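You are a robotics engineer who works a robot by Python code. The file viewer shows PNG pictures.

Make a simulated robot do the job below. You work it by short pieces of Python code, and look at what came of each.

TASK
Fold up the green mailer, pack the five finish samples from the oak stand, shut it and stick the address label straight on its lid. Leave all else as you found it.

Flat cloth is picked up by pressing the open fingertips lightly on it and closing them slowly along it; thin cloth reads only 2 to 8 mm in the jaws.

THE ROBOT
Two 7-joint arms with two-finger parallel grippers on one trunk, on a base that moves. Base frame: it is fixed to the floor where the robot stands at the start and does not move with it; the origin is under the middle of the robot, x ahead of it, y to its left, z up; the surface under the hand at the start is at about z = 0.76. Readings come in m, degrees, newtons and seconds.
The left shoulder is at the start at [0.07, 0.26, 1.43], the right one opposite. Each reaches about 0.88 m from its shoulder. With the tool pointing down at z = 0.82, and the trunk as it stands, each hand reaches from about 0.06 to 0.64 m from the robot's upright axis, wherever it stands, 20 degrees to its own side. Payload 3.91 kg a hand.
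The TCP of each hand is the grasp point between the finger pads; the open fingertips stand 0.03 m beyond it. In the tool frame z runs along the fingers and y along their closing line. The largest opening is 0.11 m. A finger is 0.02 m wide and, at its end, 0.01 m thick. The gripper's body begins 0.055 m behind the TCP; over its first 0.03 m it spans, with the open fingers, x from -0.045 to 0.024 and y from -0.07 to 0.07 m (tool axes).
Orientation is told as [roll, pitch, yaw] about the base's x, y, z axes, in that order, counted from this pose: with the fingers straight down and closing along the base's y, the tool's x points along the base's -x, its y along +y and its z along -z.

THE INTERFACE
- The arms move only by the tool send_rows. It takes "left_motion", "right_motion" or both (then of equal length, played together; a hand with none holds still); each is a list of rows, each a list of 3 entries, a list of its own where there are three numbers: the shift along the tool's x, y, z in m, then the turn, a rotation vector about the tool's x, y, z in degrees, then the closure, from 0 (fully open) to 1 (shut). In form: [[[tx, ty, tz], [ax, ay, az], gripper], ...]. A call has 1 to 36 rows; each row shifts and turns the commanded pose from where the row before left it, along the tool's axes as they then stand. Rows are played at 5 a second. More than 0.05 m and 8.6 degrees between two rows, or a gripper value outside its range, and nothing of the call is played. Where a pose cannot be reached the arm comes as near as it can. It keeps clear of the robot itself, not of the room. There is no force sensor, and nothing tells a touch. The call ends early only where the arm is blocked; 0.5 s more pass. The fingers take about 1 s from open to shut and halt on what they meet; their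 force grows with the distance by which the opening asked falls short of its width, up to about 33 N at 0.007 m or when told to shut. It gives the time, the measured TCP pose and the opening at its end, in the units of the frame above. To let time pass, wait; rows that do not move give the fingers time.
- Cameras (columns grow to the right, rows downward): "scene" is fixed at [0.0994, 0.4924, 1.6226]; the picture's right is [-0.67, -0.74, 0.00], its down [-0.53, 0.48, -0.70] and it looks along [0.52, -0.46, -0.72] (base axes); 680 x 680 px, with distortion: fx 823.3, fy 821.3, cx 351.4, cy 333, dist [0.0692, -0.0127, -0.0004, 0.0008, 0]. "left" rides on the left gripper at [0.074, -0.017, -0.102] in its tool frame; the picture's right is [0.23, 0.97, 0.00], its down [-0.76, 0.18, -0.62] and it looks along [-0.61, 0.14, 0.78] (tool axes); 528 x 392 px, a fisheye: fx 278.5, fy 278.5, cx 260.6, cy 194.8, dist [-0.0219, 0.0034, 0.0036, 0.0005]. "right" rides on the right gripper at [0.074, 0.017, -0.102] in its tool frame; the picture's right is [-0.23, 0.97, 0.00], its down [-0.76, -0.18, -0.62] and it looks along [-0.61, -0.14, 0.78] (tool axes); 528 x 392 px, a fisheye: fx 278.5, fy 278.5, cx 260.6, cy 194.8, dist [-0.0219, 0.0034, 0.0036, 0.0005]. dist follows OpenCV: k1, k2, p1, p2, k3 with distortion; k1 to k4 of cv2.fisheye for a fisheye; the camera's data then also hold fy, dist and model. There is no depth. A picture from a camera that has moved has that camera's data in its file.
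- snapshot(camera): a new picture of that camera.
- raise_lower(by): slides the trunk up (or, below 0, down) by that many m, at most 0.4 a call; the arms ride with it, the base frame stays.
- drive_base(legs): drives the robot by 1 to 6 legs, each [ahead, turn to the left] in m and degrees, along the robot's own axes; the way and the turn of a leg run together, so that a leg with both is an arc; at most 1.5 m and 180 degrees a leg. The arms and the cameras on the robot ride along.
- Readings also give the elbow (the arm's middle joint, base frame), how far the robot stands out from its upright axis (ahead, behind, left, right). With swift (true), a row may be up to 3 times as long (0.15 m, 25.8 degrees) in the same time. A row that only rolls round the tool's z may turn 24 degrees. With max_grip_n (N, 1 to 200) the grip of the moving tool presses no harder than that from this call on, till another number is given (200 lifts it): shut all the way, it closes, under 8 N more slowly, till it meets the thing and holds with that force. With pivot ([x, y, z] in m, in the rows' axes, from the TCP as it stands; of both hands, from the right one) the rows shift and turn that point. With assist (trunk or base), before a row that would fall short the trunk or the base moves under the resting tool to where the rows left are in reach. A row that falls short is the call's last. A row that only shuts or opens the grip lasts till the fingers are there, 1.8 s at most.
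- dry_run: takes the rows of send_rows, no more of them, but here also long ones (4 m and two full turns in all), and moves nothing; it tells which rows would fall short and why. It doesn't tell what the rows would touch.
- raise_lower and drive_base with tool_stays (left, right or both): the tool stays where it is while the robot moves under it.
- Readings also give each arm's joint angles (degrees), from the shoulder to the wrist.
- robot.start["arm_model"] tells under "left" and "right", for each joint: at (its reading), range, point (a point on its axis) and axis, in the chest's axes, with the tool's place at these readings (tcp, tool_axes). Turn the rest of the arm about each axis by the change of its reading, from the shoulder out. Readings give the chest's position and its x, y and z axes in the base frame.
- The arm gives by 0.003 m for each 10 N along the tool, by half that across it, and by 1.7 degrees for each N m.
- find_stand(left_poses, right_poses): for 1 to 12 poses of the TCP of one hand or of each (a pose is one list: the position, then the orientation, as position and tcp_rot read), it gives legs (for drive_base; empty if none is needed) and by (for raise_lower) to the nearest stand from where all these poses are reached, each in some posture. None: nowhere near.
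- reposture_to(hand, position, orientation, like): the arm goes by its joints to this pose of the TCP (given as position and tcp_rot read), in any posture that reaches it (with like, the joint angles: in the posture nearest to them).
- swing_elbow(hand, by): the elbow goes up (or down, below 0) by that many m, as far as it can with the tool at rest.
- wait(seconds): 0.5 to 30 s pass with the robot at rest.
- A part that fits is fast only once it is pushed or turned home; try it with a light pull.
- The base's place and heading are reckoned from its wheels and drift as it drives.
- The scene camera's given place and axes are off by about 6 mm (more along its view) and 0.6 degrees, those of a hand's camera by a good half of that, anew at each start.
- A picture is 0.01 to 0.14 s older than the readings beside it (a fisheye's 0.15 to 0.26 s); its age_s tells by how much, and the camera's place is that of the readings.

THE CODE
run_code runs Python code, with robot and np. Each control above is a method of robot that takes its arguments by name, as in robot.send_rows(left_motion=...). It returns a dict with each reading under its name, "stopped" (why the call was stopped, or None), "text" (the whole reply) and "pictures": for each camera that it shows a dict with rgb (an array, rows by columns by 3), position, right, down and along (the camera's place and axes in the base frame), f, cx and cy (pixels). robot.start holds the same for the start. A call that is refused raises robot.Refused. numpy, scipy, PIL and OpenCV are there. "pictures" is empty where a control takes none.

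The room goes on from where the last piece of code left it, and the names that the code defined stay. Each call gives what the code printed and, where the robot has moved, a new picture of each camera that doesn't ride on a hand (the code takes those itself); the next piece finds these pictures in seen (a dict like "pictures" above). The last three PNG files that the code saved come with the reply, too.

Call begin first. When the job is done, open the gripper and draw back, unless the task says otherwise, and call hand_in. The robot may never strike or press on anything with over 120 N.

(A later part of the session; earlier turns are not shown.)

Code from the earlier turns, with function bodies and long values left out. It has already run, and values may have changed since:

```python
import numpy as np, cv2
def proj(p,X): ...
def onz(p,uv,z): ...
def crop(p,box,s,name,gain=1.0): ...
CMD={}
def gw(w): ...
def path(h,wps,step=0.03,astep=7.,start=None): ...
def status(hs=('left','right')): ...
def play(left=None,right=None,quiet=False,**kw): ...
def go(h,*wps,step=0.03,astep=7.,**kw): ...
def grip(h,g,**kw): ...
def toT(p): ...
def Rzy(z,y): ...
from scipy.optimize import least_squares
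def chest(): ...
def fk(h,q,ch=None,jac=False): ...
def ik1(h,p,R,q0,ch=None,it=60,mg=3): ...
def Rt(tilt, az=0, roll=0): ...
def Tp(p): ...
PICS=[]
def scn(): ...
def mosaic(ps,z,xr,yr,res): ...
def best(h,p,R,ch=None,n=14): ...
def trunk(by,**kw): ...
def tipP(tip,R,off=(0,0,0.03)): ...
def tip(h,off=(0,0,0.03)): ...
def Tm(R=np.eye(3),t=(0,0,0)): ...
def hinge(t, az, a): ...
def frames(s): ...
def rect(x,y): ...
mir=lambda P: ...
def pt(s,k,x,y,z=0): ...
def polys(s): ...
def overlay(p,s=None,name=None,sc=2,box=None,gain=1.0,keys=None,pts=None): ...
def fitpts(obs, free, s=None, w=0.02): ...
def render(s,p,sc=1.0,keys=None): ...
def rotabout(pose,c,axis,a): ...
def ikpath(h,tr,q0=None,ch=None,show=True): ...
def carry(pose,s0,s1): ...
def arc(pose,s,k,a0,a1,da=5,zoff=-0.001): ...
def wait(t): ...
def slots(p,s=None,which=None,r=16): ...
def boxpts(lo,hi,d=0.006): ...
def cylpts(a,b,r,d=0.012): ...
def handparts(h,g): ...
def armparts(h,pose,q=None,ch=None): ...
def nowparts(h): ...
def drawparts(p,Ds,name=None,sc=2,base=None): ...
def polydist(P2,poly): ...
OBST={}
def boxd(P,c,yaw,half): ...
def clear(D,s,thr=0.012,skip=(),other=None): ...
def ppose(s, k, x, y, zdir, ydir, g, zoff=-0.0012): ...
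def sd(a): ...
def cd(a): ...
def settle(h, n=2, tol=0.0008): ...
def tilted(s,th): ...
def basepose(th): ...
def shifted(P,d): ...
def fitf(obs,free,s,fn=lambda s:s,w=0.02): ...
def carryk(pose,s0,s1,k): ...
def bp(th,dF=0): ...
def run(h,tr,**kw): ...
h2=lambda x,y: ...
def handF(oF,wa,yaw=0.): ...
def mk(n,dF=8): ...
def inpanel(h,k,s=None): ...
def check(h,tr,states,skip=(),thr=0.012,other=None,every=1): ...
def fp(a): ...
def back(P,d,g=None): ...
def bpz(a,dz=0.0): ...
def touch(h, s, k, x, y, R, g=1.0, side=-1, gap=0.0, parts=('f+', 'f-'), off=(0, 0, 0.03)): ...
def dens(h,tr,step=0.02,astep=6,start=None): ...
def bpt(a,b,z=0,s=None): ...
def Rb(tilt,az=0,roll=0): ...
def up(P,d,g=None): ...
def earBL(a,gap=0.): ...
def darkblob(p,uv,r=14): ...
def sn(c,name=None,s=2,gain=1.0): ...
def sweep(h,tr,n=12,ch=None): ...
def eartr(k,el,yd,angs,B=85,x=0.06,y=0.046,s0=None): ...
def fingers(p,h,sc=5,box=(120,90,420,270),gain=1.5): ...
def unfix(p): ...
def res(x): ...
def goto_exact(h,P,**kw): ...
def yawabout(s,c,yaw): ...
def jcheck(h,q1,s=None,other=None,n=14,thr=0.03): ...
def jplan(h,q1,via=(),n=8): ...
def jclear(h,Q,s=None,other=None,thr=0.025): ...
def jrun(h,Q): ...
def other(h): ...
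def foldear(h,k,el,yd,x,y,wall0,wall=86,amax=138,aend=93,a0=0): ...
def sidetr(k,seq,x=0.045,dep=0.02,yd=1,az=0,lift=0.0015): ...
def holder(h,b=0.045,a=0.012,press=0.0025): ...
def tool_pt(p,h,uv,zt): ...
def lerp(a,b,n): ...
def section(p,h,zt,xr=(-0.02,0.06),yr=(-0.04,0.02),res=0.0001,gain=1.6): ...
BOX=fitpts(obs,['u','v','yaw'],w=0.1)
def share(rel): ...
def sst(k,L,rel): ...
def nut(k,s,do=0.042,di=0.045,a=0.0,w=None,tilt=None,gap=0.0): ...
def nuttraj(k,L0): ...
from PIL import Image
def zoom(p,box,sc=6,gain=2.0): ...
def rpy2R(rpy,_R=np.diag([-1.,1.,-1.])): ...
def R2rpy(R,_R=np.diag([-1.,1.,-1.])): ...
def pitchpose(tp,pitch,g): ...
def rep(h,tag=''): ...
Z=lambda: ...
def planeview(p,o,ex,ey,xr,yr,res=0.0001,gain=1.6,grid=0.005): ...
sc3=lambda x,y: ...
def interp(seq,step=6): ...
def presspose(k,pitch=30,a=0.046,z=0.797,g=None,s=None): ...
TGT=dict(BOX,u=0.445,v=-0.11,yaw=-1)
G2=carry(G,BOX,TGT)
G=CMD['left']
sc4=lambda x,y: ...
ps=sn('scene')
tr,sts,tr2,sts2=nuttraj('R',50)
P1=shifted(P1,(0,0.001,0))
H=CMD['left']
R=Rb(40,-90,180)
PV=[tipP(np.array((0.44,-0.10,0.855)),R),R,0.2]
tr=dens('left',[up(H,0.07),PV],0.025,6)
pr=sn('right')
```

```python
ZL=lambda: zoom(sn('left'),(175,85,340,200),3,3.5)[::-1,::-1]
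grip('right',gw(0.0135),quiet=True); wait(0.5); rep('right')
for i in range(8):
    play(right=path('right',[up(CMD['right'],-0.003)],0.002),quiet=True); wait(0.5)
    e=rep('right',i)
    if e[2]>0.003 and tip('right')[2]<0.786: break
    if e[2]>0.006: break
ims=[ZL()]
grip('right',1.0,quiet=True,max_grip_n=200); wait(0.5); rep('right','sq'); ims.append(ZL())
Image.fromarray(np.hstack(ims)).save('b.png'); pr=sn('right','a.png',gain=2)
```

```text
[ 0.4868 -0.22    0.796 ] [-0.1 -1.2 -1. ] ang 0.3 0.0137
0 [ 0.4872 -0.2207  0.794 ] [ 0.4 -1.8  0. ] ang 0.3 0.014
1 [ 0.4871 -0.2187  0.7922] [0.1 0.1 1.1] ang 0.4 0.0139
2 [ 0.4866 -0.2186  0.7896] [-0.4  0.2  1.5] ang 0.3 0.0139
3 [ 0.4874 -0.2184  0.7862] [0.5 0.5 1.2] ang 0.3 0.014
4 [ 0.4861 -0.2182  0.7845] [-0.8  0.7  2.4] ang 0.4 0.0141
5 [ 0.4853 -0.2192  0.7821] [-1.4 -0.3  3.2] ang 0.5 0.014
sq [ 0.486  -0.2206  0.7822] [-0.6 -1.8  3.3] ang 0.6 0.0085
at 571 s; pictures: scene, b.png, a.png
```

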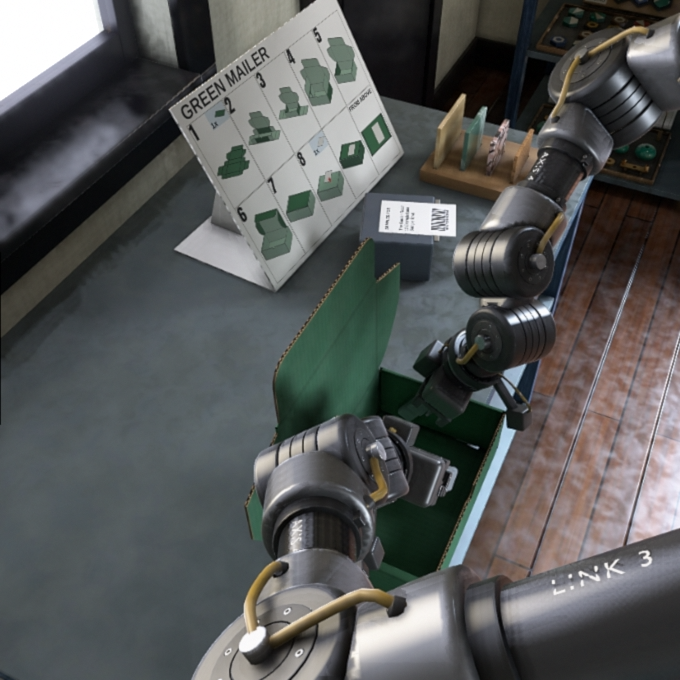

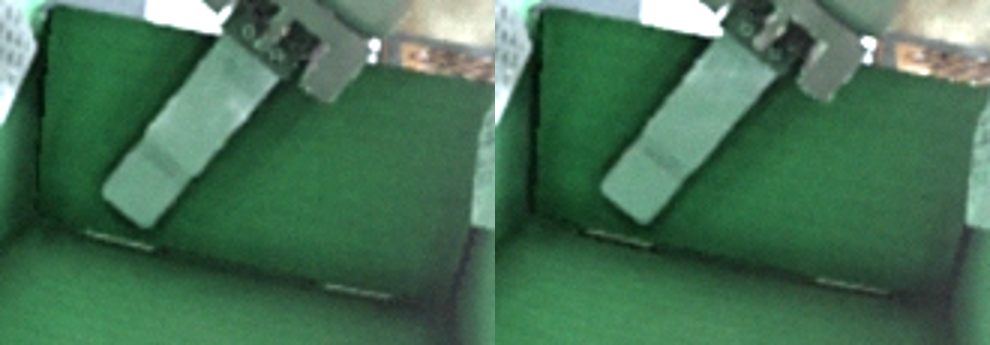

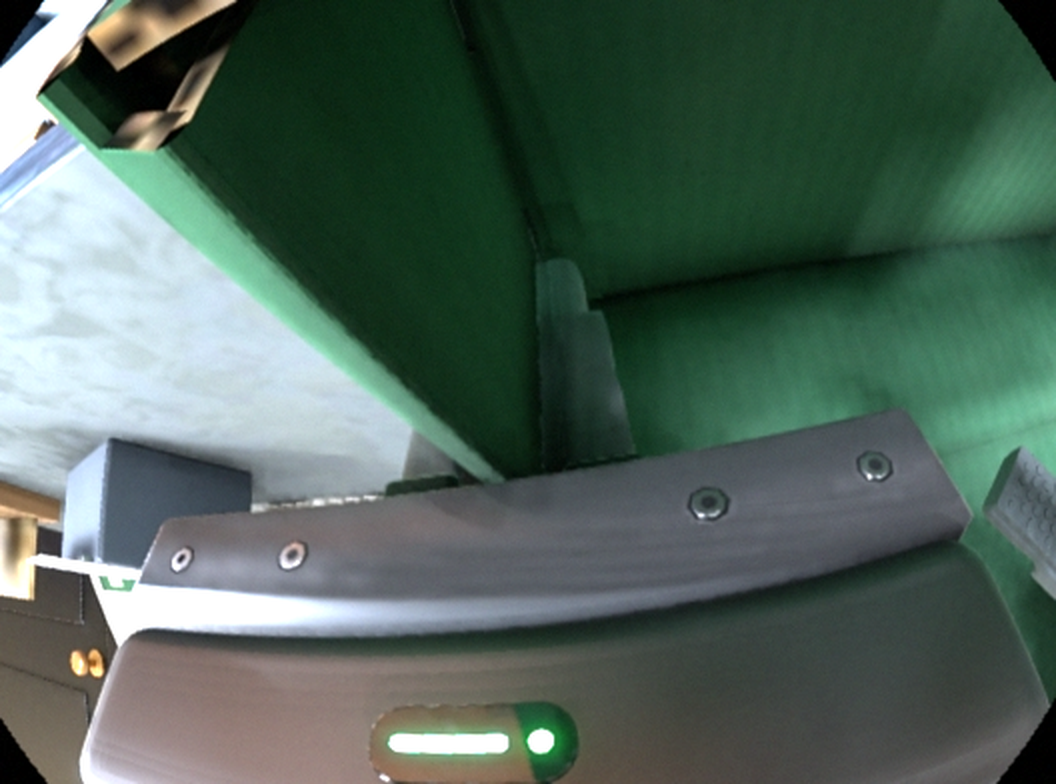

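```python
def endv(q): return planeview(q,bpt(-0.0745,0,0),-frames(BOX)['base'][:3,1],[0,0,1],(0.108,0.133),(0.072,0.095),0.00007,gain=2.2)
Ls=[pr]; ims=[]
go('right',up(CMD['right'],-0.0045),step=0.002,quiet=True); rep('right','dn')
for f in (8,4,2):
    play(right=[CMD['right']]*3,quiet=True,max_grip_n=f); wait(0.5); rep('right',f)
Ls.append(sn('right')); ims.append(ZL())
for i in range(2):
    if tip('right')[2]<0.7770: break
    go('right',up(CMD['right'],-0.002),step=0.001,quiet=True); wait(0.5); rep('right','dn'); Ls.append(sn('right')); ims.append(ZL())
Image.fromarray(np.hstack([endv(q) for q in Ls])).save('a.png'); Image.fromarray(np.hstack(ims)).save('b.png')
```

```text
dn [ 0.486  -0.2206  0.7822] [-0.6 -1.8  7.8] ang 0.6 0.0085
8 [ 0.4866 -0.2194  0.7814] [-0.  -0.8  7. ] ang 0.6 0.0088
4 [ 0.4871 -0.2198  0.7798] [ 0.6 -1.   5.5] ang 0.8 0.0099
2 [ 0.4869 -0.2196  0.7795] [ 0.5 -0.9  5.2] ang 0.9 0.0098
dn [ 0.4868 -0.2201  0.7782] [ 0.3 -1.3  5.9] ang 0.8 0.01
dn [ 0.4865 -0.22    0.7776] [ 0.2 -1.2  7.4] ang 1.2 0.01
at 579 s; pictures: scene, a.png, b.png
```

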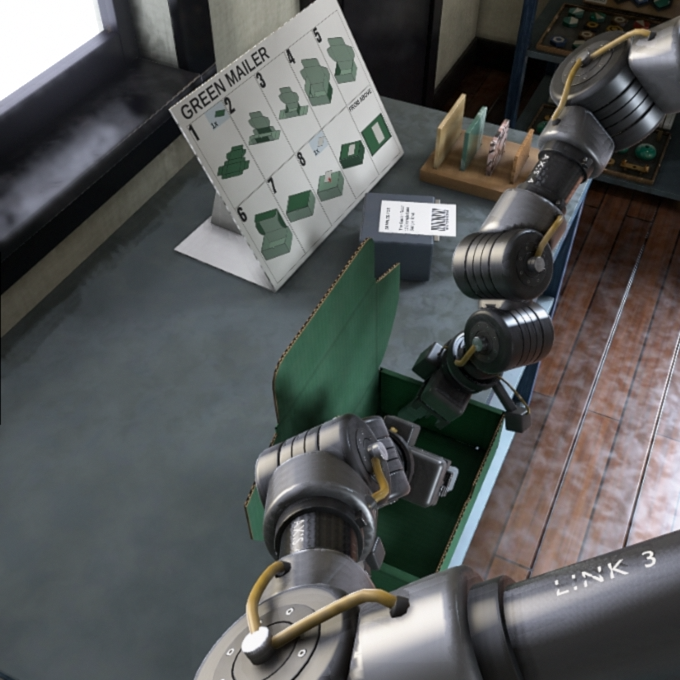

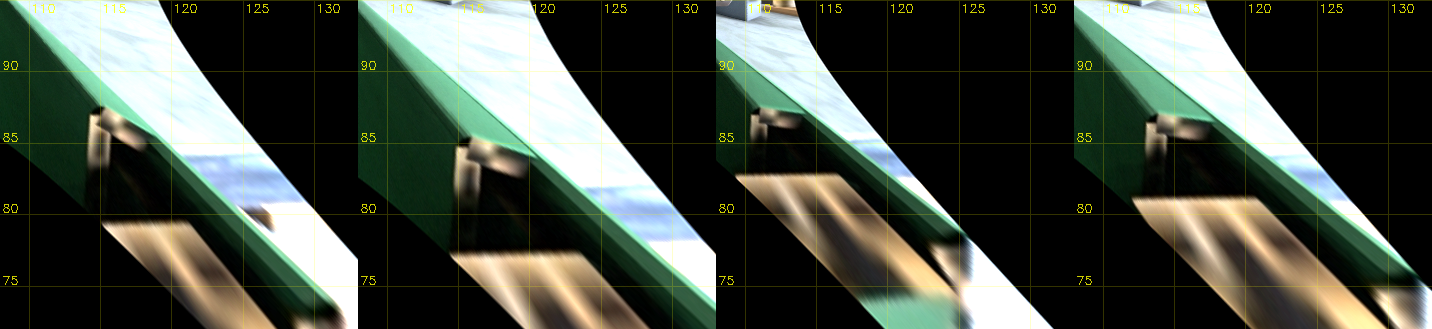

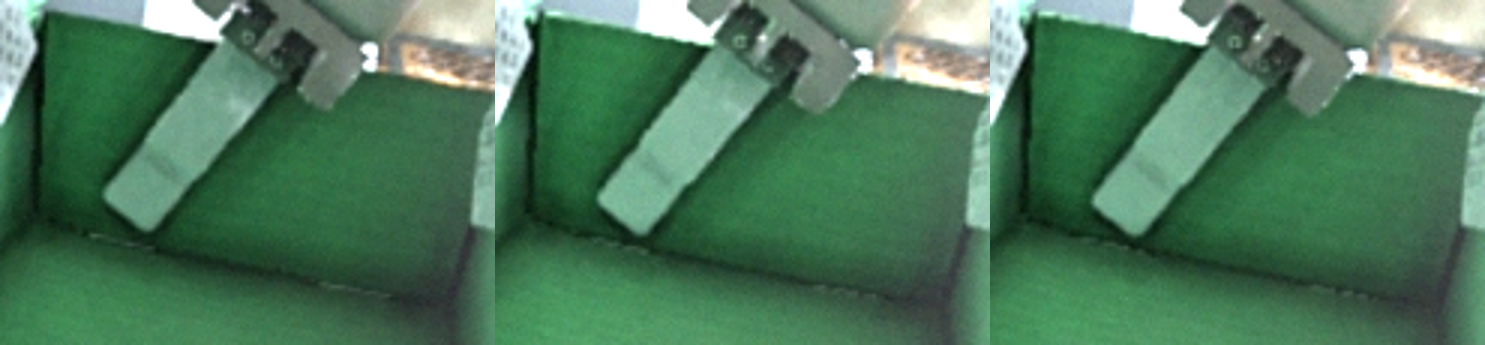

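```python
grip('right',gw(0.02),quiet=True,max_grip_n=200); wait(0.6); rep('right','op'); ims=[ZL()]
go('right',up(CMD['right'],0.018),step=0.003,quiet=True); wait(0.5); rep('right','up'); ims.append(ZL())
grip('right',gw(0.04),quiet=True); wait(0.8); rep('right','op'); ims.append(ZL()); sn('right','c.png',gain=2)
Image.fromarray(np.hstack(ims)).save('b.png')
```

```text
op [ 0.4872 -0.2184  0.7775] [0.9 0.1 7.3] ang 1.4 0.0197
up [ 0.4881 -0.2182  0.7891] [1.2 0.6 0.6] ang 0.2 0.0197
op [ 0.4882 -0.2181  0.7891] [1.3 0.7 0.6] ang 0.0 0.0399
at 585 s; pictures: scene, c.png, b.png
```

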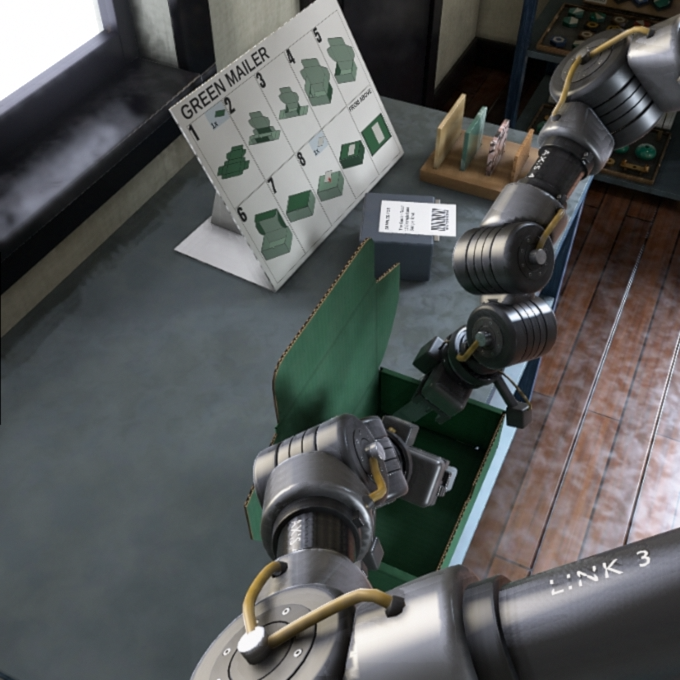

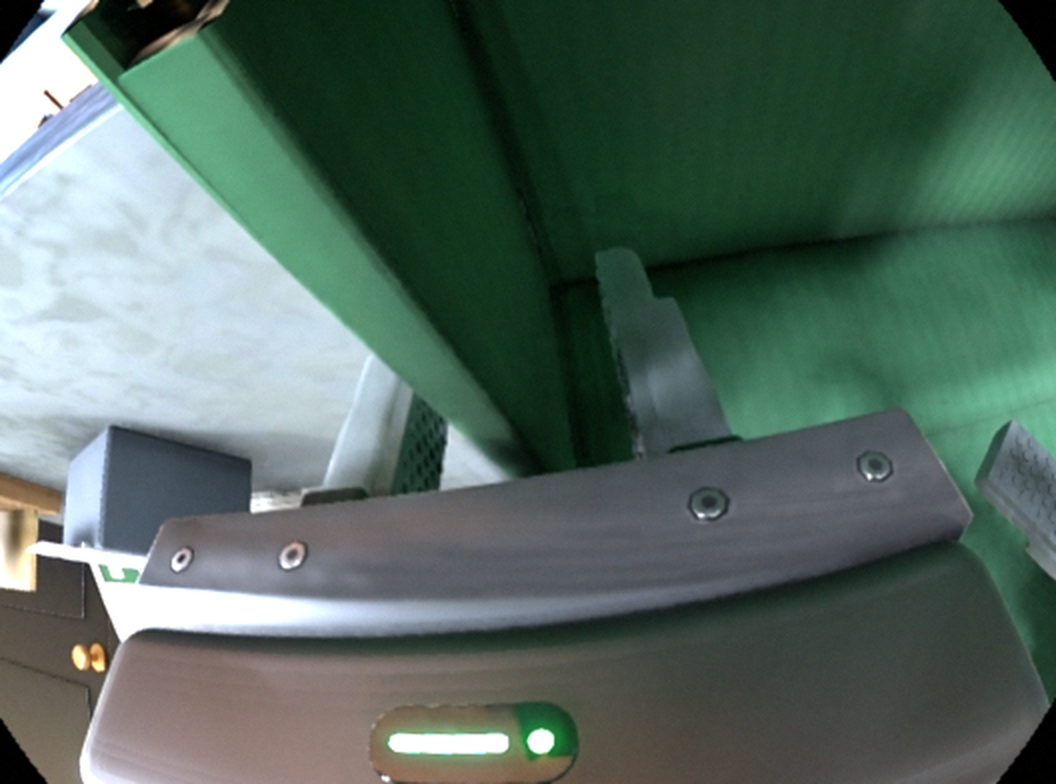

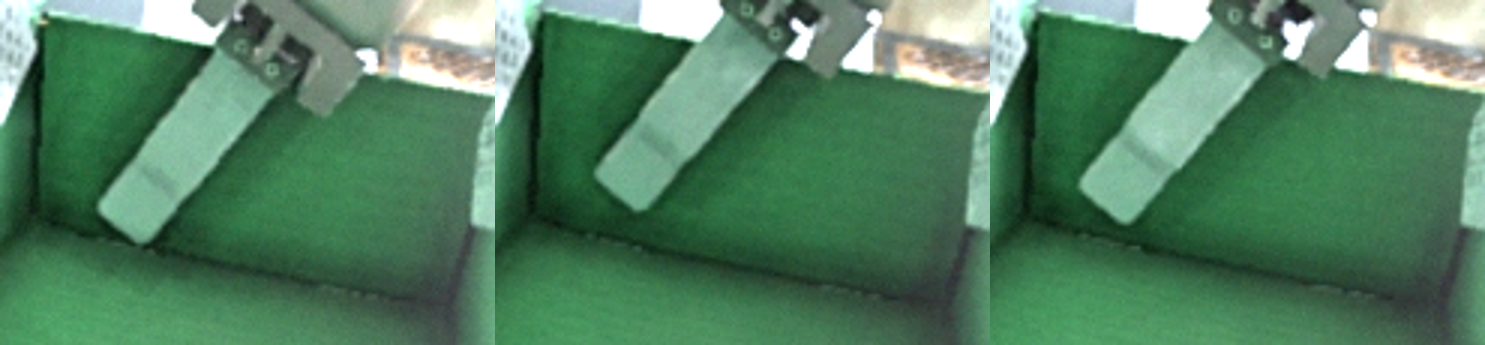

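```python
BOX.update(R=90,R1=90,R2=90,u=0.447,v=-0.097,yaw=-1)
# left hand out first
Pl=CMD['left']; run('left',dens('left',[shifted(Pl,(-0.02,0.05,0.09)),shifted(Pl,(-0.04,0.20,0.14))],0.03))
go('right',up(CMD['right'],0.008),step=0.004,quiet=True)
grip('right',gw(0.015),quiet=True); grip('right',1.0,quiet=True,max_grip_n=200); wait(0.4); rep('right')
G=CMD['right']; TGT=dict(BOX,u=0.497,v=-0.11,yaw=0); G2=carry(G,BOX,TGT)
run('right',dens('right',[up(G,0.001),up(G2,0.001),G2],0.008,1.5)); wait(0.5); rep('right'); BOX.update(TGT)
grip('right',gw(0.04),quiet=True)
run('right',dens('right',[up(CMD['right'],0.10)],0.02))
ps=sn('scene'); overlay(ps,BOX,'a.png',sc=3,box=(200,200,540,580))
crop(ps,(395,75,595,225),5,'b.png')
```

```text
left meas [0.4014 0.118  1.0198] err [ 0.0011 -0.0012  0.0018] ang 0.1 w 0.0877 q [68.8, 67.0, -94.5, 118.8, -43.0, 9.0, 46.1] elb [0.2491 0.4476 1.3089]
Traceback (most recent call last):
  File "code146", line 5, in <module>
    grip('right',gw(0.015),quiet=True); grip('right',1.0,quiet=True,max_grip_n=200); wait(0.4); rep('right')
                                                                                     ~~~~^^^^^
  File "code23", line 3, in wait
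    def wait(t): upd(robot.wait(seconds=t))
                     ~~~~~~~~~~^^^^^^^^^^^
Refused: 0.4 is not a number from 0.5 to 30
at 590 s; pictures: scene
```

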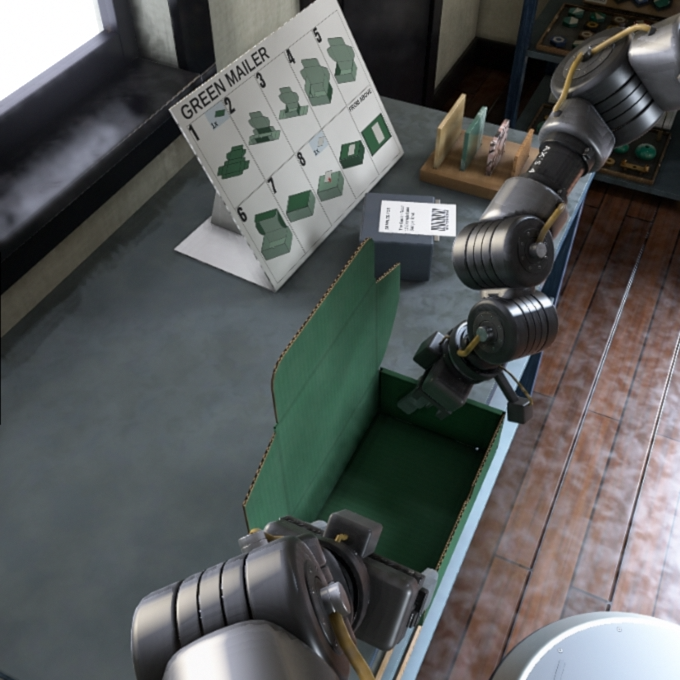

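```python
wait(0.5); rep('right')
G=CMD['right']; TGT=dict(BOX,u=0.497,v=-0.11,yaw=0); G2=carry(G,BOX,TGT)
tr=dens('right',[up(G,0.002),up(G2,0.002),G2],0.007,1.5)
run('right',tr[:5]); e=rep('right')
if np.linalg.norm(e)<0.006:
    run('right',tr[5:]); wait(0.5); rep('right'); BOX.update(TGT)
    grip('right',gw(0.04),quiet=True)
    run('right',dens('right',[up(CMD['right'],0.10)],0.02))
ps=sn('scene'); overlay(ps,BOX,'a.png',sc=3,box=(200,200,540,580))
crop(ps,(395,75,595,225),5,'b.png')
```

```text
[ 0.4873 -0.2196  0.7972] [ 0.5 -0.9  0.7] ang 0.1 0.0088
right meas [ 0.4988 -0.2262  0.8237] err [ 0.0009 -0.0014 -0.0008] ang 0.1 w 0.0088 q [54.9, 13.3, -102.9, 85.7, -45.4, -59.2, 144.7] elb [ 0.3792 -0.4671  1.151 ]
 [ 0.5137 -0.2263  0.7977] [ 0.9 -1.4 -0.8] ang 0.1 0.0088
right meas [ 0.5256 -0.2323  0.8228] err [ 0.0016 -0.0013  0.0003] ang 0.1 w 0.0088 q [56.5, 13.6, -103.8, 81.8, -41.3, -54.5, 139.8] elb [ 0.3847 -0.4683  1.1586]
 [ 0.5406 -0.2322  0.7967] [ 1.6 -1.   0.2] ang 0.2 0.0088
right meas [ 0.5256 -0.2297  0.9223] err [ 0.0016  0.0013 -0.0002] ang 0.1 w 0.0399 q [60.4, 14.6, -89.8, 94.9, -73.6, -58.1, 160.4] elb [ 0.3995 -0.476   1.1878]
at 596 s; pictures: scene, a.png, b.png
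```

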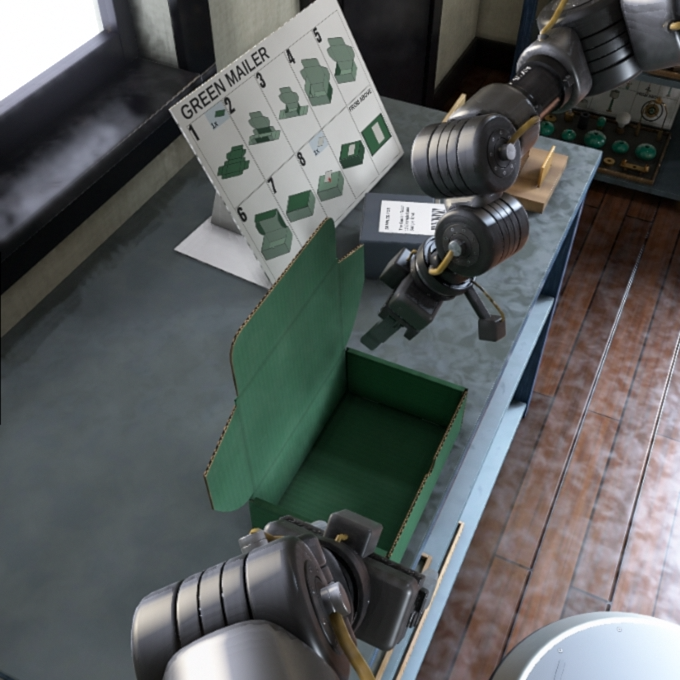

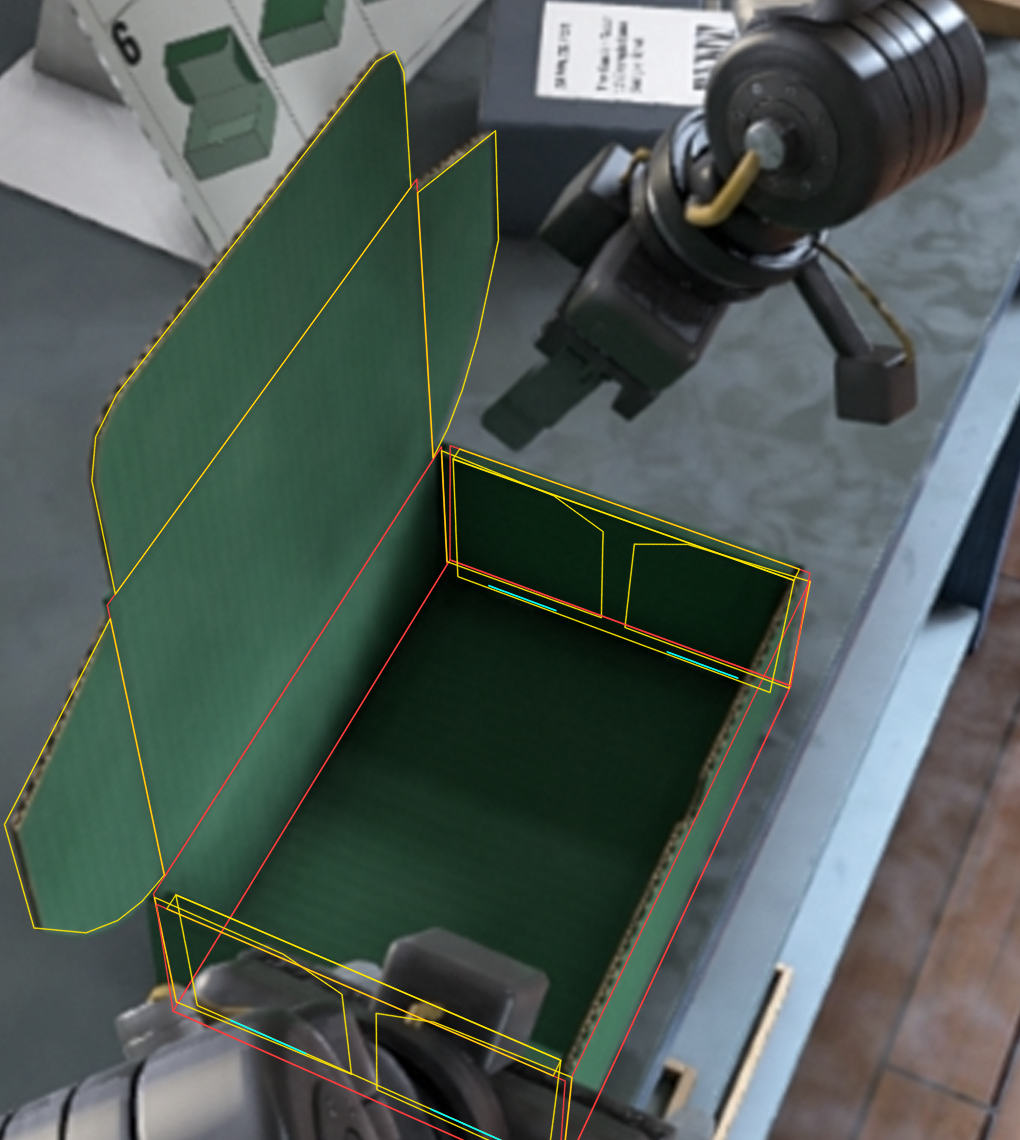

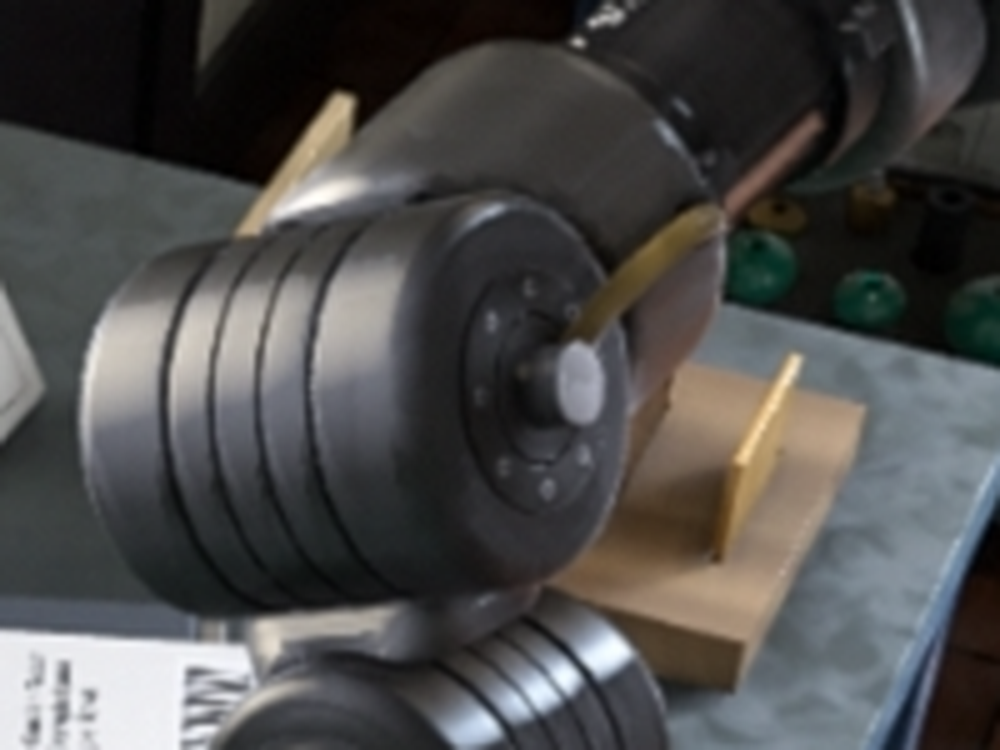

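```python
SC=[q for q in PICS if q['cam']=='scene']
ps0=SC[-3]
crop(ps0,(405,80,585,220),6,'a.png')
print(OBST)
for tilt,az,tp in ((60,-70,(0.53,-0.72,1.0)),(75,-90,(0.53,-0.66,0.97)),(45,-60,(0.52,-0.74,1.0)),(70,-40,(0.44,-0.72,0.97))):
    R=Rt(tilt,az,0); p=tipP(np.array(tp),R); print(tilt,az,best('right',p,R,n=20),'cam',toT(p+R@[0.074,0.017,-0.102]).round(3))
```

```text
{'table': (array([ 0.802 , -0.3   ,  0.7405]), 0, array([0.4 , 0.72, 0.02])), 'disp': (array([ 0.585, -0.512,  0.81 ]), 20.7, array([0.075, 0.055, 0.052])), 'card': (array([ 0.85 , -0.575,  0.9  ]), -5, array([0.115, 0.21 , 0.14 ])), 'stand': (array([ 0.557, -0.785,  0.82 ]), 0, array([0.11, 0.07, 0.06]))}
60 -70 m15 [  28   54  -47  101   -9 -100  -68] cam [ 0.488 -0.653  1.13 ]
75 -90 m 5 [ 35 -18  33  68  68  14 167] cam [ 0.513 -0.552  1.076]
45 -60 m25 [   8   38    2  105  -18  -90 -102] cam [ 0.485 -0.713  1.146]
70 -40 m14 [ -11   52  -37  112   70  -47 -147] cam [ 0.353 -0.67   1.085]
at 596 s; pictures: a.png
```

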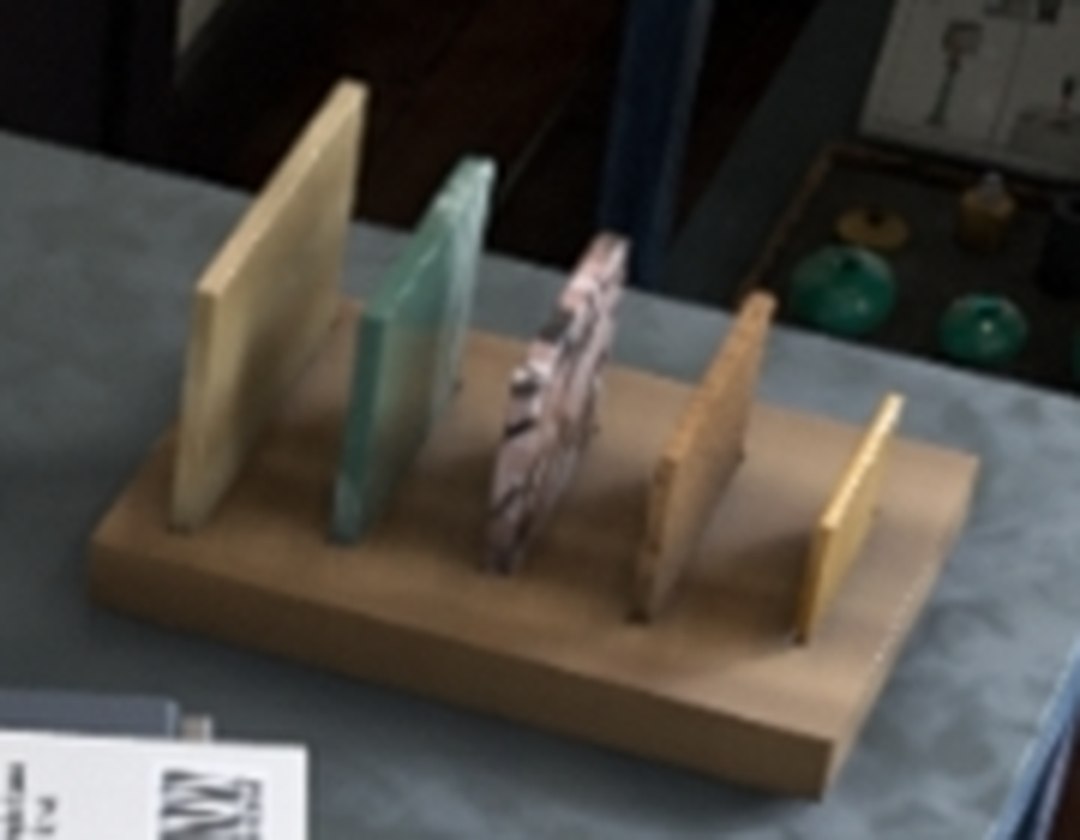

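```python
c6=lambda x,y:np.array([405+(x+0.5)/6-0.5,80+(y+0.5)/6-0.5])
def height(p,uvb,uvt,z0):
    B=onz(p,uvb,z0)[0]; r=least_squares(lambda h:proj(p,B+[0,0,h[0]])[0]-uvt,[0.03]); return B,r.x[0],r.fun
B,h,f=height(ps0,c6(820,797),c6(831,745),0.7605); print(B,h,f); ZS=0.7605+h
for xy in ((92,545),(831,745),(978,458)): print('stand',onz(ps0,c6(*xy),ZS))
for nm,b,t,t2,b2 in (('wood',(182,530),(205,295),(352,88),(337,322)),('green',(345,540),(372,318),(480,163),(458,388)),('terr',(498,570),(530,370),(610,240),(596,430)),('cork',(640,618),(667,462),(762,298),(743,457)),('brass',(801,640),(827,527),(896,398),(880,510))):
    B,h,f=height(ps0,c6(*b),c6(*t),ZS); T2=onz(ps0,c6(*t2),ZS+h)[0]; print(nm,B.round(4),'h',round(h,4),f.round(1),T2.round(4),'w',np.linalg.norm((T2-B)[:2]).round(4),onz(ps0,c6(*b2),ZS)[0].round(4))
```

```text
[ 0.4524 -0.711   0.7605] 0.018141461073248332 [0.0809 0.018 ]
stand [[ 0.6702 -0.7099  0.7786]]
stand [[ 0.4525 -0.7108  0.7786]]
stand [[ 0.4526 -0.8585  0.7786]]
wood [ 0.6495 -0.7277  0.7786] h 0.0782 [-0.1 -0. ] [ 0.6495 -0.8446  0.8569] w 0.1169 [ 0.6459 -0.8457  0.7786]
green [ 0.6054 -0.7431  0.7786] h 0.074 [0.1 0. ] [ 0.6045 -0.8294  0.8526] w 0.0863 [ 0.6013 -0.8285  0.7786]
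terr [ 0.561  -0.7481  0.7786] h 0.0669 [-0.2 -0. ] [ 0.5611 -0.8184  0.8455] w 0.0703 [ 0.5575 -0.8253  0.7786]
cork [ 0.5175 -0.7437  0.7786] h 0.0523 [0.2 0. ] [ 0.518  -0.8309  0.831 ] w 0.0872 [ 0.5145 -0.8304  0.7786]
brass [ 0.4736 -0.7529  0.7786] h 0.0384 [-0.3 -0.1] [ 0.4733 -0.8201  0.817 ] w 0.0672 [ 0.4711 -0.8218  0.7786]
at 596 s; pictures: none, as the robot has not moved
```

```python
SAM={'wood':dict(u=0.6495,v=-0.786,w=0.117,top=0.857,t=0.007),'green':dict(u=0.605,v=-0.786,w=0.086,top=0.8526,t=0.008),'terr':dict(u=0.561,v=-0.785,w=0.075,top=0.8455,t=0.009),'cork':dict(u=0.5175,v=-0.787,w=0.087,top=0.831,t=0.006),'brass':dict(u=0.4735,v=-0.787,w=0.068,top=0.817,t=0.003)}
def chz(z): 
    c=chest(); return (np.array([c[0][0],c[0][1],z]),c[1])
print(chest()[0])
for z in (1.37,1.27,1.17):
    print('chest',z)
    for be in (10,20):
        for nm,zt in (('brass',0.803),('green',0.825)):
            R=Rt(90-be,0,0); p=tipP(np.array([SAM[nm]['u']+0.003,-0.786,zt]),R)
            print('  ',be,nm,best('right',p,R,chz(z),n=20))
    for azz in (0,):
        for be in (30,50):
            R=Rt(be,0,90); p=tipP(np.array([0.6495,-0.75,0.83]),R); R2=Rt(be,0,-90)
    for ti in (0,30,50):
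        for sg in (1,-1):
            zz=np.array([0,-sd(ti),-cd(ti)]); R=Rzy(zz,[sg,0,0]); p=tipP(np.array([0.6495,-0.75,0.828]),R); print('   wood pinch',ti,sg,best('right',p,R,chz(z),n=14))
    for b in (0.05,-0.05):
        R=Rb(12,90,180); p=tipP(bpt(0,b,0.002),R); print('   place',b,best('right',p,R,chz(z),n=14))
```

```text
[ 0.0643 -0.1325  1.3713]
chest 1.37
   10 brass m32 [   1   38  -12   34    6   47 -137]
   10 green    --   
   20 brass m47 [  -3   46  -25   49   14   29 -123]
   20 green m22 [  25   40  -39   24    7   34 -123]
   wood pinch 0 1    --   
   wood pinch 0 -1    --   
   wood pinch 30 1    --   
   wood pinch 30 -1    --   
   wood pinch 50 1    --   
   wood pinch 50 -1    --   
   place 0.05 m 9 [ 37 -14 -41  38 -48 -57  -4]
   place -0.05 m18 [ 27  -5 -23  57 -57 -70 -11]
chest 1.27
   10 brass m50 [ -16   52  -16   69   22   24 -120]
   10 green m52 [  11   50  -30   54   14   22 -119]
   20 brass m47 [ -19   59  -17   76   16   13 -117]
   20 green m59 [  22   61  -59   61   20    9 -102]
   wood pinch 0 1    --   
   wood pinch 0 -1    --   
   wood pinch 30 1 m31 [ 54  29 -24  33 -30 -77 112]
   wood pinch 30 -1 m34 [ 49  27 -18  39  -9 -81 -89]
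   wood pinch 50 1 m32 [ 55  28 -50  34 -23 -79 124]
   wood pinch 50 -1 m27 [  50   20  -39   29   32  -75 -110]
   place 0.05 m 4 [ 33 -19 -17  56 -74 -84   8]
   place -0.05 m 9 [  20  -14  -29   82   44 -102 -102]
chest 1.17
   10 brass m39 [ -27   45   24   89  -12   13 -135]
   10 green m68 [   4   63  -24   76   12    8 -114]
   20 brass m43 [ -5  85 -56  92  41  -2 -97]
   20 green m64 [ 25  75 -59  80  15   0 -99]
   wood pinch 0 1 m22 [ 67  26   9  24  25 -93  37]
   wood pinch 0 -1 m20 [  64   29   15   28  -17  -95 -106]
   wood pinch 30 1 m23 [ 83   6  94  37  61  19 -47]
   wood pinch 30 -1 m27 [ 89   4 114  48  42  30 113]
   wood pinch 50 1 m21 [ 70  -2  64  39  63  12 -28]
   wood pinch 50 -1 m20 [ 56  33 -35  49 -47 -95 -46]
   place 0.05 m 3 [  28  -20  -38   82   35 -112  -80]
   place -0.05    --
at 596 s; pictures: none, as the robot has not moved
```

```python
run('right',dens('right',[shifted(CMD['right'],(-0.10,-0.10,0.12))],0.03))
run('left',dens('left',[shifted(CMD['left'],(-0.03,0.06,0.06))],0.03))
trunk(-0.09); status()
R=Rt(65,0,0); PVW=[tipP(np.array((0.53,-0.786,0.96)),R),R,0.0]
q1,o=ik1('right',PVW[0],PVW[1],[10,70,-50,85,20,0,-100]); print(o,q1.round())
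Q=jplan('right',q1,via=[(0.40,-0.55,1.03)],n=10); jclear('right',Q,other=other('right'))
for q in Q: P,R_,_=fk('right',q); print(q.round(),toT(P).round(3),toT(R_[:,2]).round(2))
```

```text
right meas [ 0.4241 -0.3304  1.0437] err [0.0001 0.0007 0.0012] ang 0.1 w 0.0399 q [0.7, -5.6, -7.3, 138.1, -23.2, -111.1, 25.1] elb [ 0.1111 -0.3679  0.9979]
left meas [0.3701 0.1797 1.0756] err [-0.0002  0.0004 -0.0024] ang 0.1 w 0.0877 q [74.2, 79.7, -90.8, 124.3, -50.5, 17.9, 44.6] elb [0.1771 0.4799 1.3459]
chest [ 0.007  -0.1476  1.281 ]
left meas [0.3719 0.1791 0.9875] err [0. 0. 0.] ang 0.0 w 0.0877 q [76.7, 79.7, -93.8, 124.3, -49.8, 18.0, 44.6] elb [0.1787 0.4775 1.2561]
right meas [ 0.424  -0.3296  0.9532] err [0. 0. 0.] ang 0.0 w 0.0399 q [0.8, -5.7, -7.3, 138.1, -23.4, -111.1, 25.2] elb [ 0.1107 -0.3682  0.9062]
True [  5.  88. -49.  95.  19.  -5. -93.]
jclear {}
[   1.    5.  -10.  141.  -19. -110.   13.] [ 0.42  -0.378  0.96 ] [ 0.55 -0.1  -0.83]
[  -0.   18.  -12.  141.  -14. -107.    1.] [ 0.419 -0.432  0.955] [ 0.56 -0.21 -0.8 ]
[ -6.  34. -12. 141.  -9. -95. -10.] [ 0.417 -0.498  0.953] [ 0.63 -0.28 -0.72]
[-15.  55. -11. 141.  -3. -80. -22.] [ 0.414 -0.567  0.973] [ 0.72 -0.3  -0.62]
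[-19.  77. -14. 141.   3. -72. -34.] [ 0.417 -0.609  1.006] [ 0.76 -0.31 -0.57]
[-15.  88. -24. 140.   7. -62. -46.] [ 0.425 -0.606  1.016] [ 0.79 -0.2  -0.57]
[-10.  96. -34. 131.  11. -44. -58.] [ 0.444 -0.651  1.005] [ 0.81 -0.13 -0.58]
[ -5.  97. -42. 119.  14. -28. -70.] [ 0.464 -0.696  0.994] [ 0.83 -0.05 -0.55]
[  0.  93. -46. 107.  17. -14. -81.] [ 0.483 -0.741  0.984] [ 0.87 -0.   -0.49]
[  5.  88. -49.  95.  19.  -5. -93.] [ 0.503 -0.786  0.973] [ 0.91 -0.   -0.42]
at 603 s; pictures: scene
```

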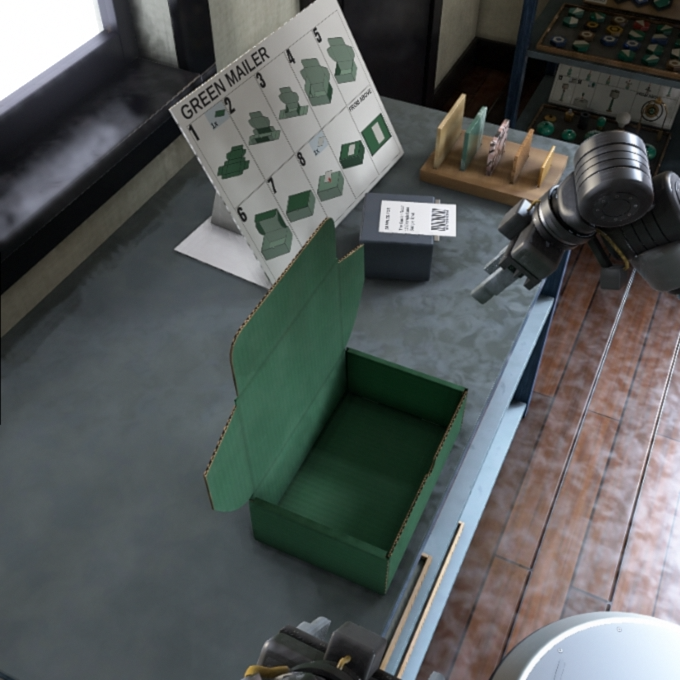

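```python
grip('right',0.0,quiet=True)
q1,o=ik1('right',PVW[0],PVW[1],[-5,70,-30,95,10,-5,-100]); print(o,q1.round())
Q=jplan('right',q1,via=[(0.48,-0.52,1.0)],n=7); jclear('right',Q,other=other('right'))
jrun('right',Q); wait(0.5)
v1=sn('right','a.png',gain=1.2)
```

```text
True [-15.  88. -27.  95.  18.  -5. -94.]
jclear {}
jrun None [ -1.   9.  -8. 141. -17. -98.   8.] [17.5, 41.0, -49.9, 140.9, 14.5, -97.5, 25.0]
Traceback (most recent call last):
  File "code152", line 4, in <module>
    jrun('right',Q); wait(0.5)
    ~~~~^^^^^^^^^^^
RuntimeError: jrun
at 606 s; pictures: scene
```

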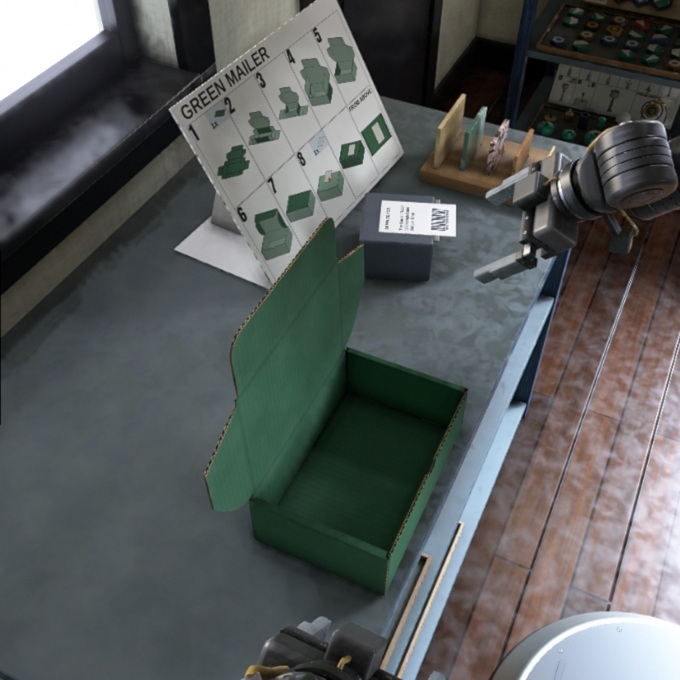

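```python
status(['right'])
q1,o=ik1('right',PVW[0],PVW[1],[5,88,-49,95,19,-5,-93]); print(o,q1.round())
Q=jplan('right',q1,via=[(0.50,-0.55,1.0)],n=6); jclear('right',Q,other=other('right'))
for q in Q: P,R_,_=fk('right',q); print(q.round(),toT(P).round(3),toT(R_[:,2]).round(2))
jrun('right',Q); wait(0.5)
v1=sn('right','a.png',gain=1.2)
```

```text
right meas [ 0.4414 -0.3926  0.9682] err [0. 0. 0.] ang 0.0 w 0.1098 q [17.5, 41.0, -49.9, 140.9, 14.5, -97.5, 25.0] elb [ 0.181  -0.6405  1.0007]
True [  5.  88. -49.  95.  20.  -5. -93.]
jclear {}
[ 16.  53. -48. 139.  16. -84.   5.] [ 0.463 -0.454  0.98 ] [ 0.77 -0.1  -0.63]
[ 13.  63. -47. 135.  18. -68. -14.] [ 0.486 -0.514  0.993] [ 0.85 -0.11 -0.52]
[ 11.  73. -47. 129.  19. -52. -34.] [ 0.5   -0.578  0.997] [ 0.89 -0.1  -0.44]
[  8.  82. -48. 120.  20. -36. -54.] [ 0.501 -0.647  0.989] [ 0.91 -0.07 -0.42]
[  6.  88. -49. 109.  20. -20. -74.] [ 0.502 -0.717  0.981] [ 0.91 -0.03 -0.42]
[  5.  88. -49.  95.  20.  -5. -93.] [ 0.503 -0.786  0.973] [ 0.91  0.   -0.42]
right meas [ 0.5038 -0.7857  0.9755] err [0.0004 0.0003 0.0016] ang 0.2 w 0.1098 q [5.4, 88.5, -49.9, 94.9, 19.7, -4.7, -93.1] elb [ 0.0933 -0.7826  1.2505]
at 613 s; pictures: scene, a.png
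```

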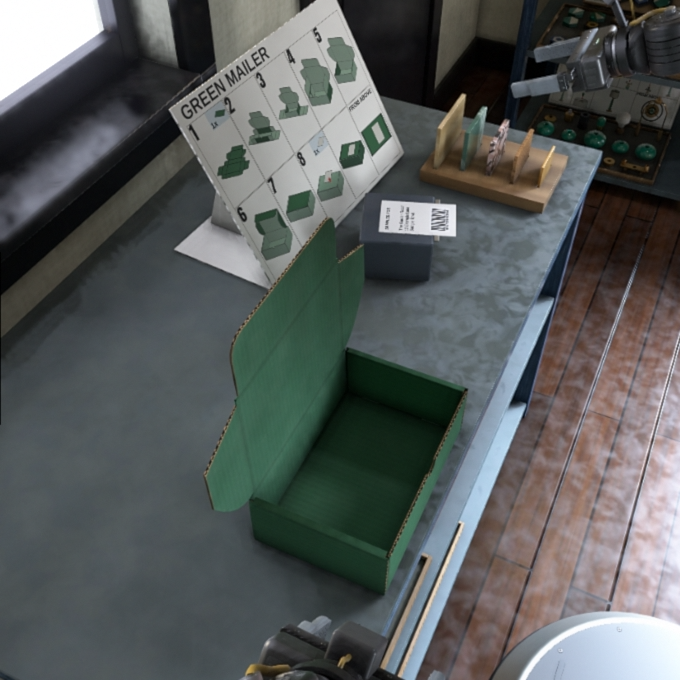

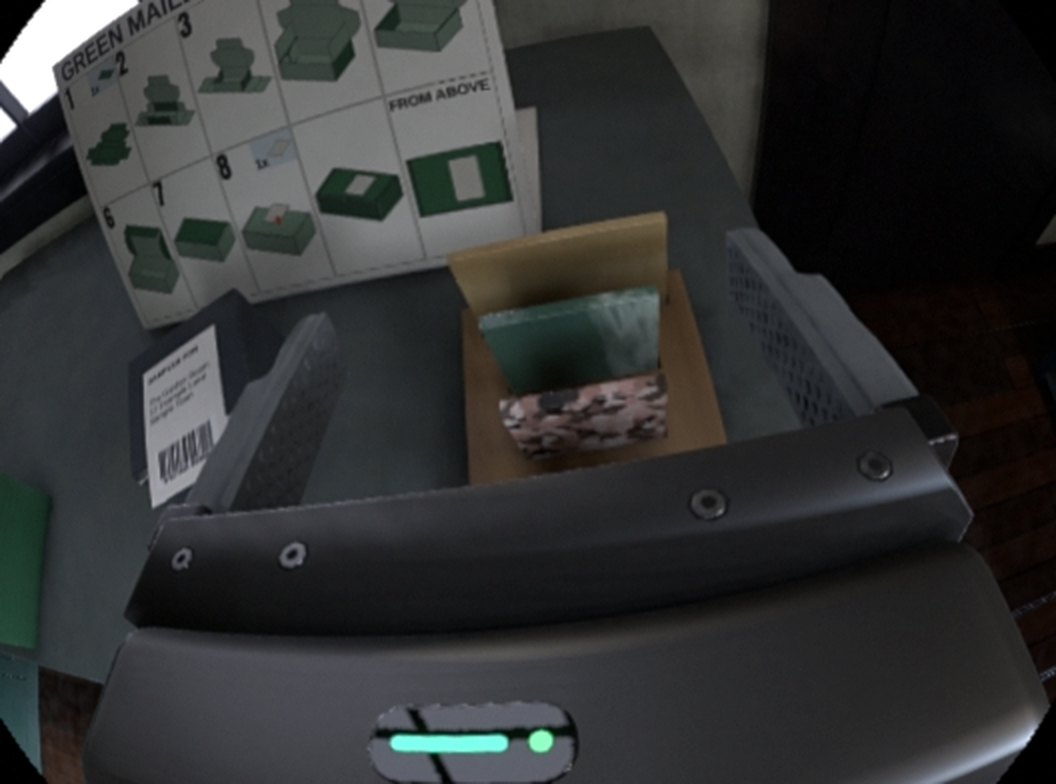

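```python
R=Rt(40,0,0); Pa=[tipP(np.array((0.54,-0.786,0.91)),R),R,0.0]
tr=dens('right',[Pa],0.03,6); check('right',tr,BOX); run('right',tr); wait(0.5)
v2=sn('right','a.png',gain=1.3)
R=Rt(75,0,0); Pb=[tipP(np.array((0.42,-0.786,0.84)),R),R,0.0]
tr=dens('right',[shifted(Pa,(-0.08,0,0.0)),Pb],0.03,6); check('right',tr,BOX); run('right',tr); wait(0.5)
v3=sn('right','b.png',gain=1.3)
```

```text
check right 5 {}
right meas [ 0.5217 -0.7859  0.9327] err [ 0.001   0.0001 -0.0003] ang 0.3 w 0.1098 q [23.8, 79.7, -41.4, 86.7, -31.9, -6.8, -95.3] elb [ 0.129 -0.777  1.211]
check right 9 {('f+', 'stand'): (2, 5), ('f-', 'stand'): (2, 5)}
right meas [ 0.3919 -0.7862  0.8466] err [ 0.0008 -0.0002 -0.0012] ang 0.1 w 0.1098 q [-7.1, 72.3, -64.5, 76.9, 57.2, 5.3, -96.6] elb [ 0.0656 -0.7623  1.141 ]
at 618 s; pictures: scene, a.png, b.png
```

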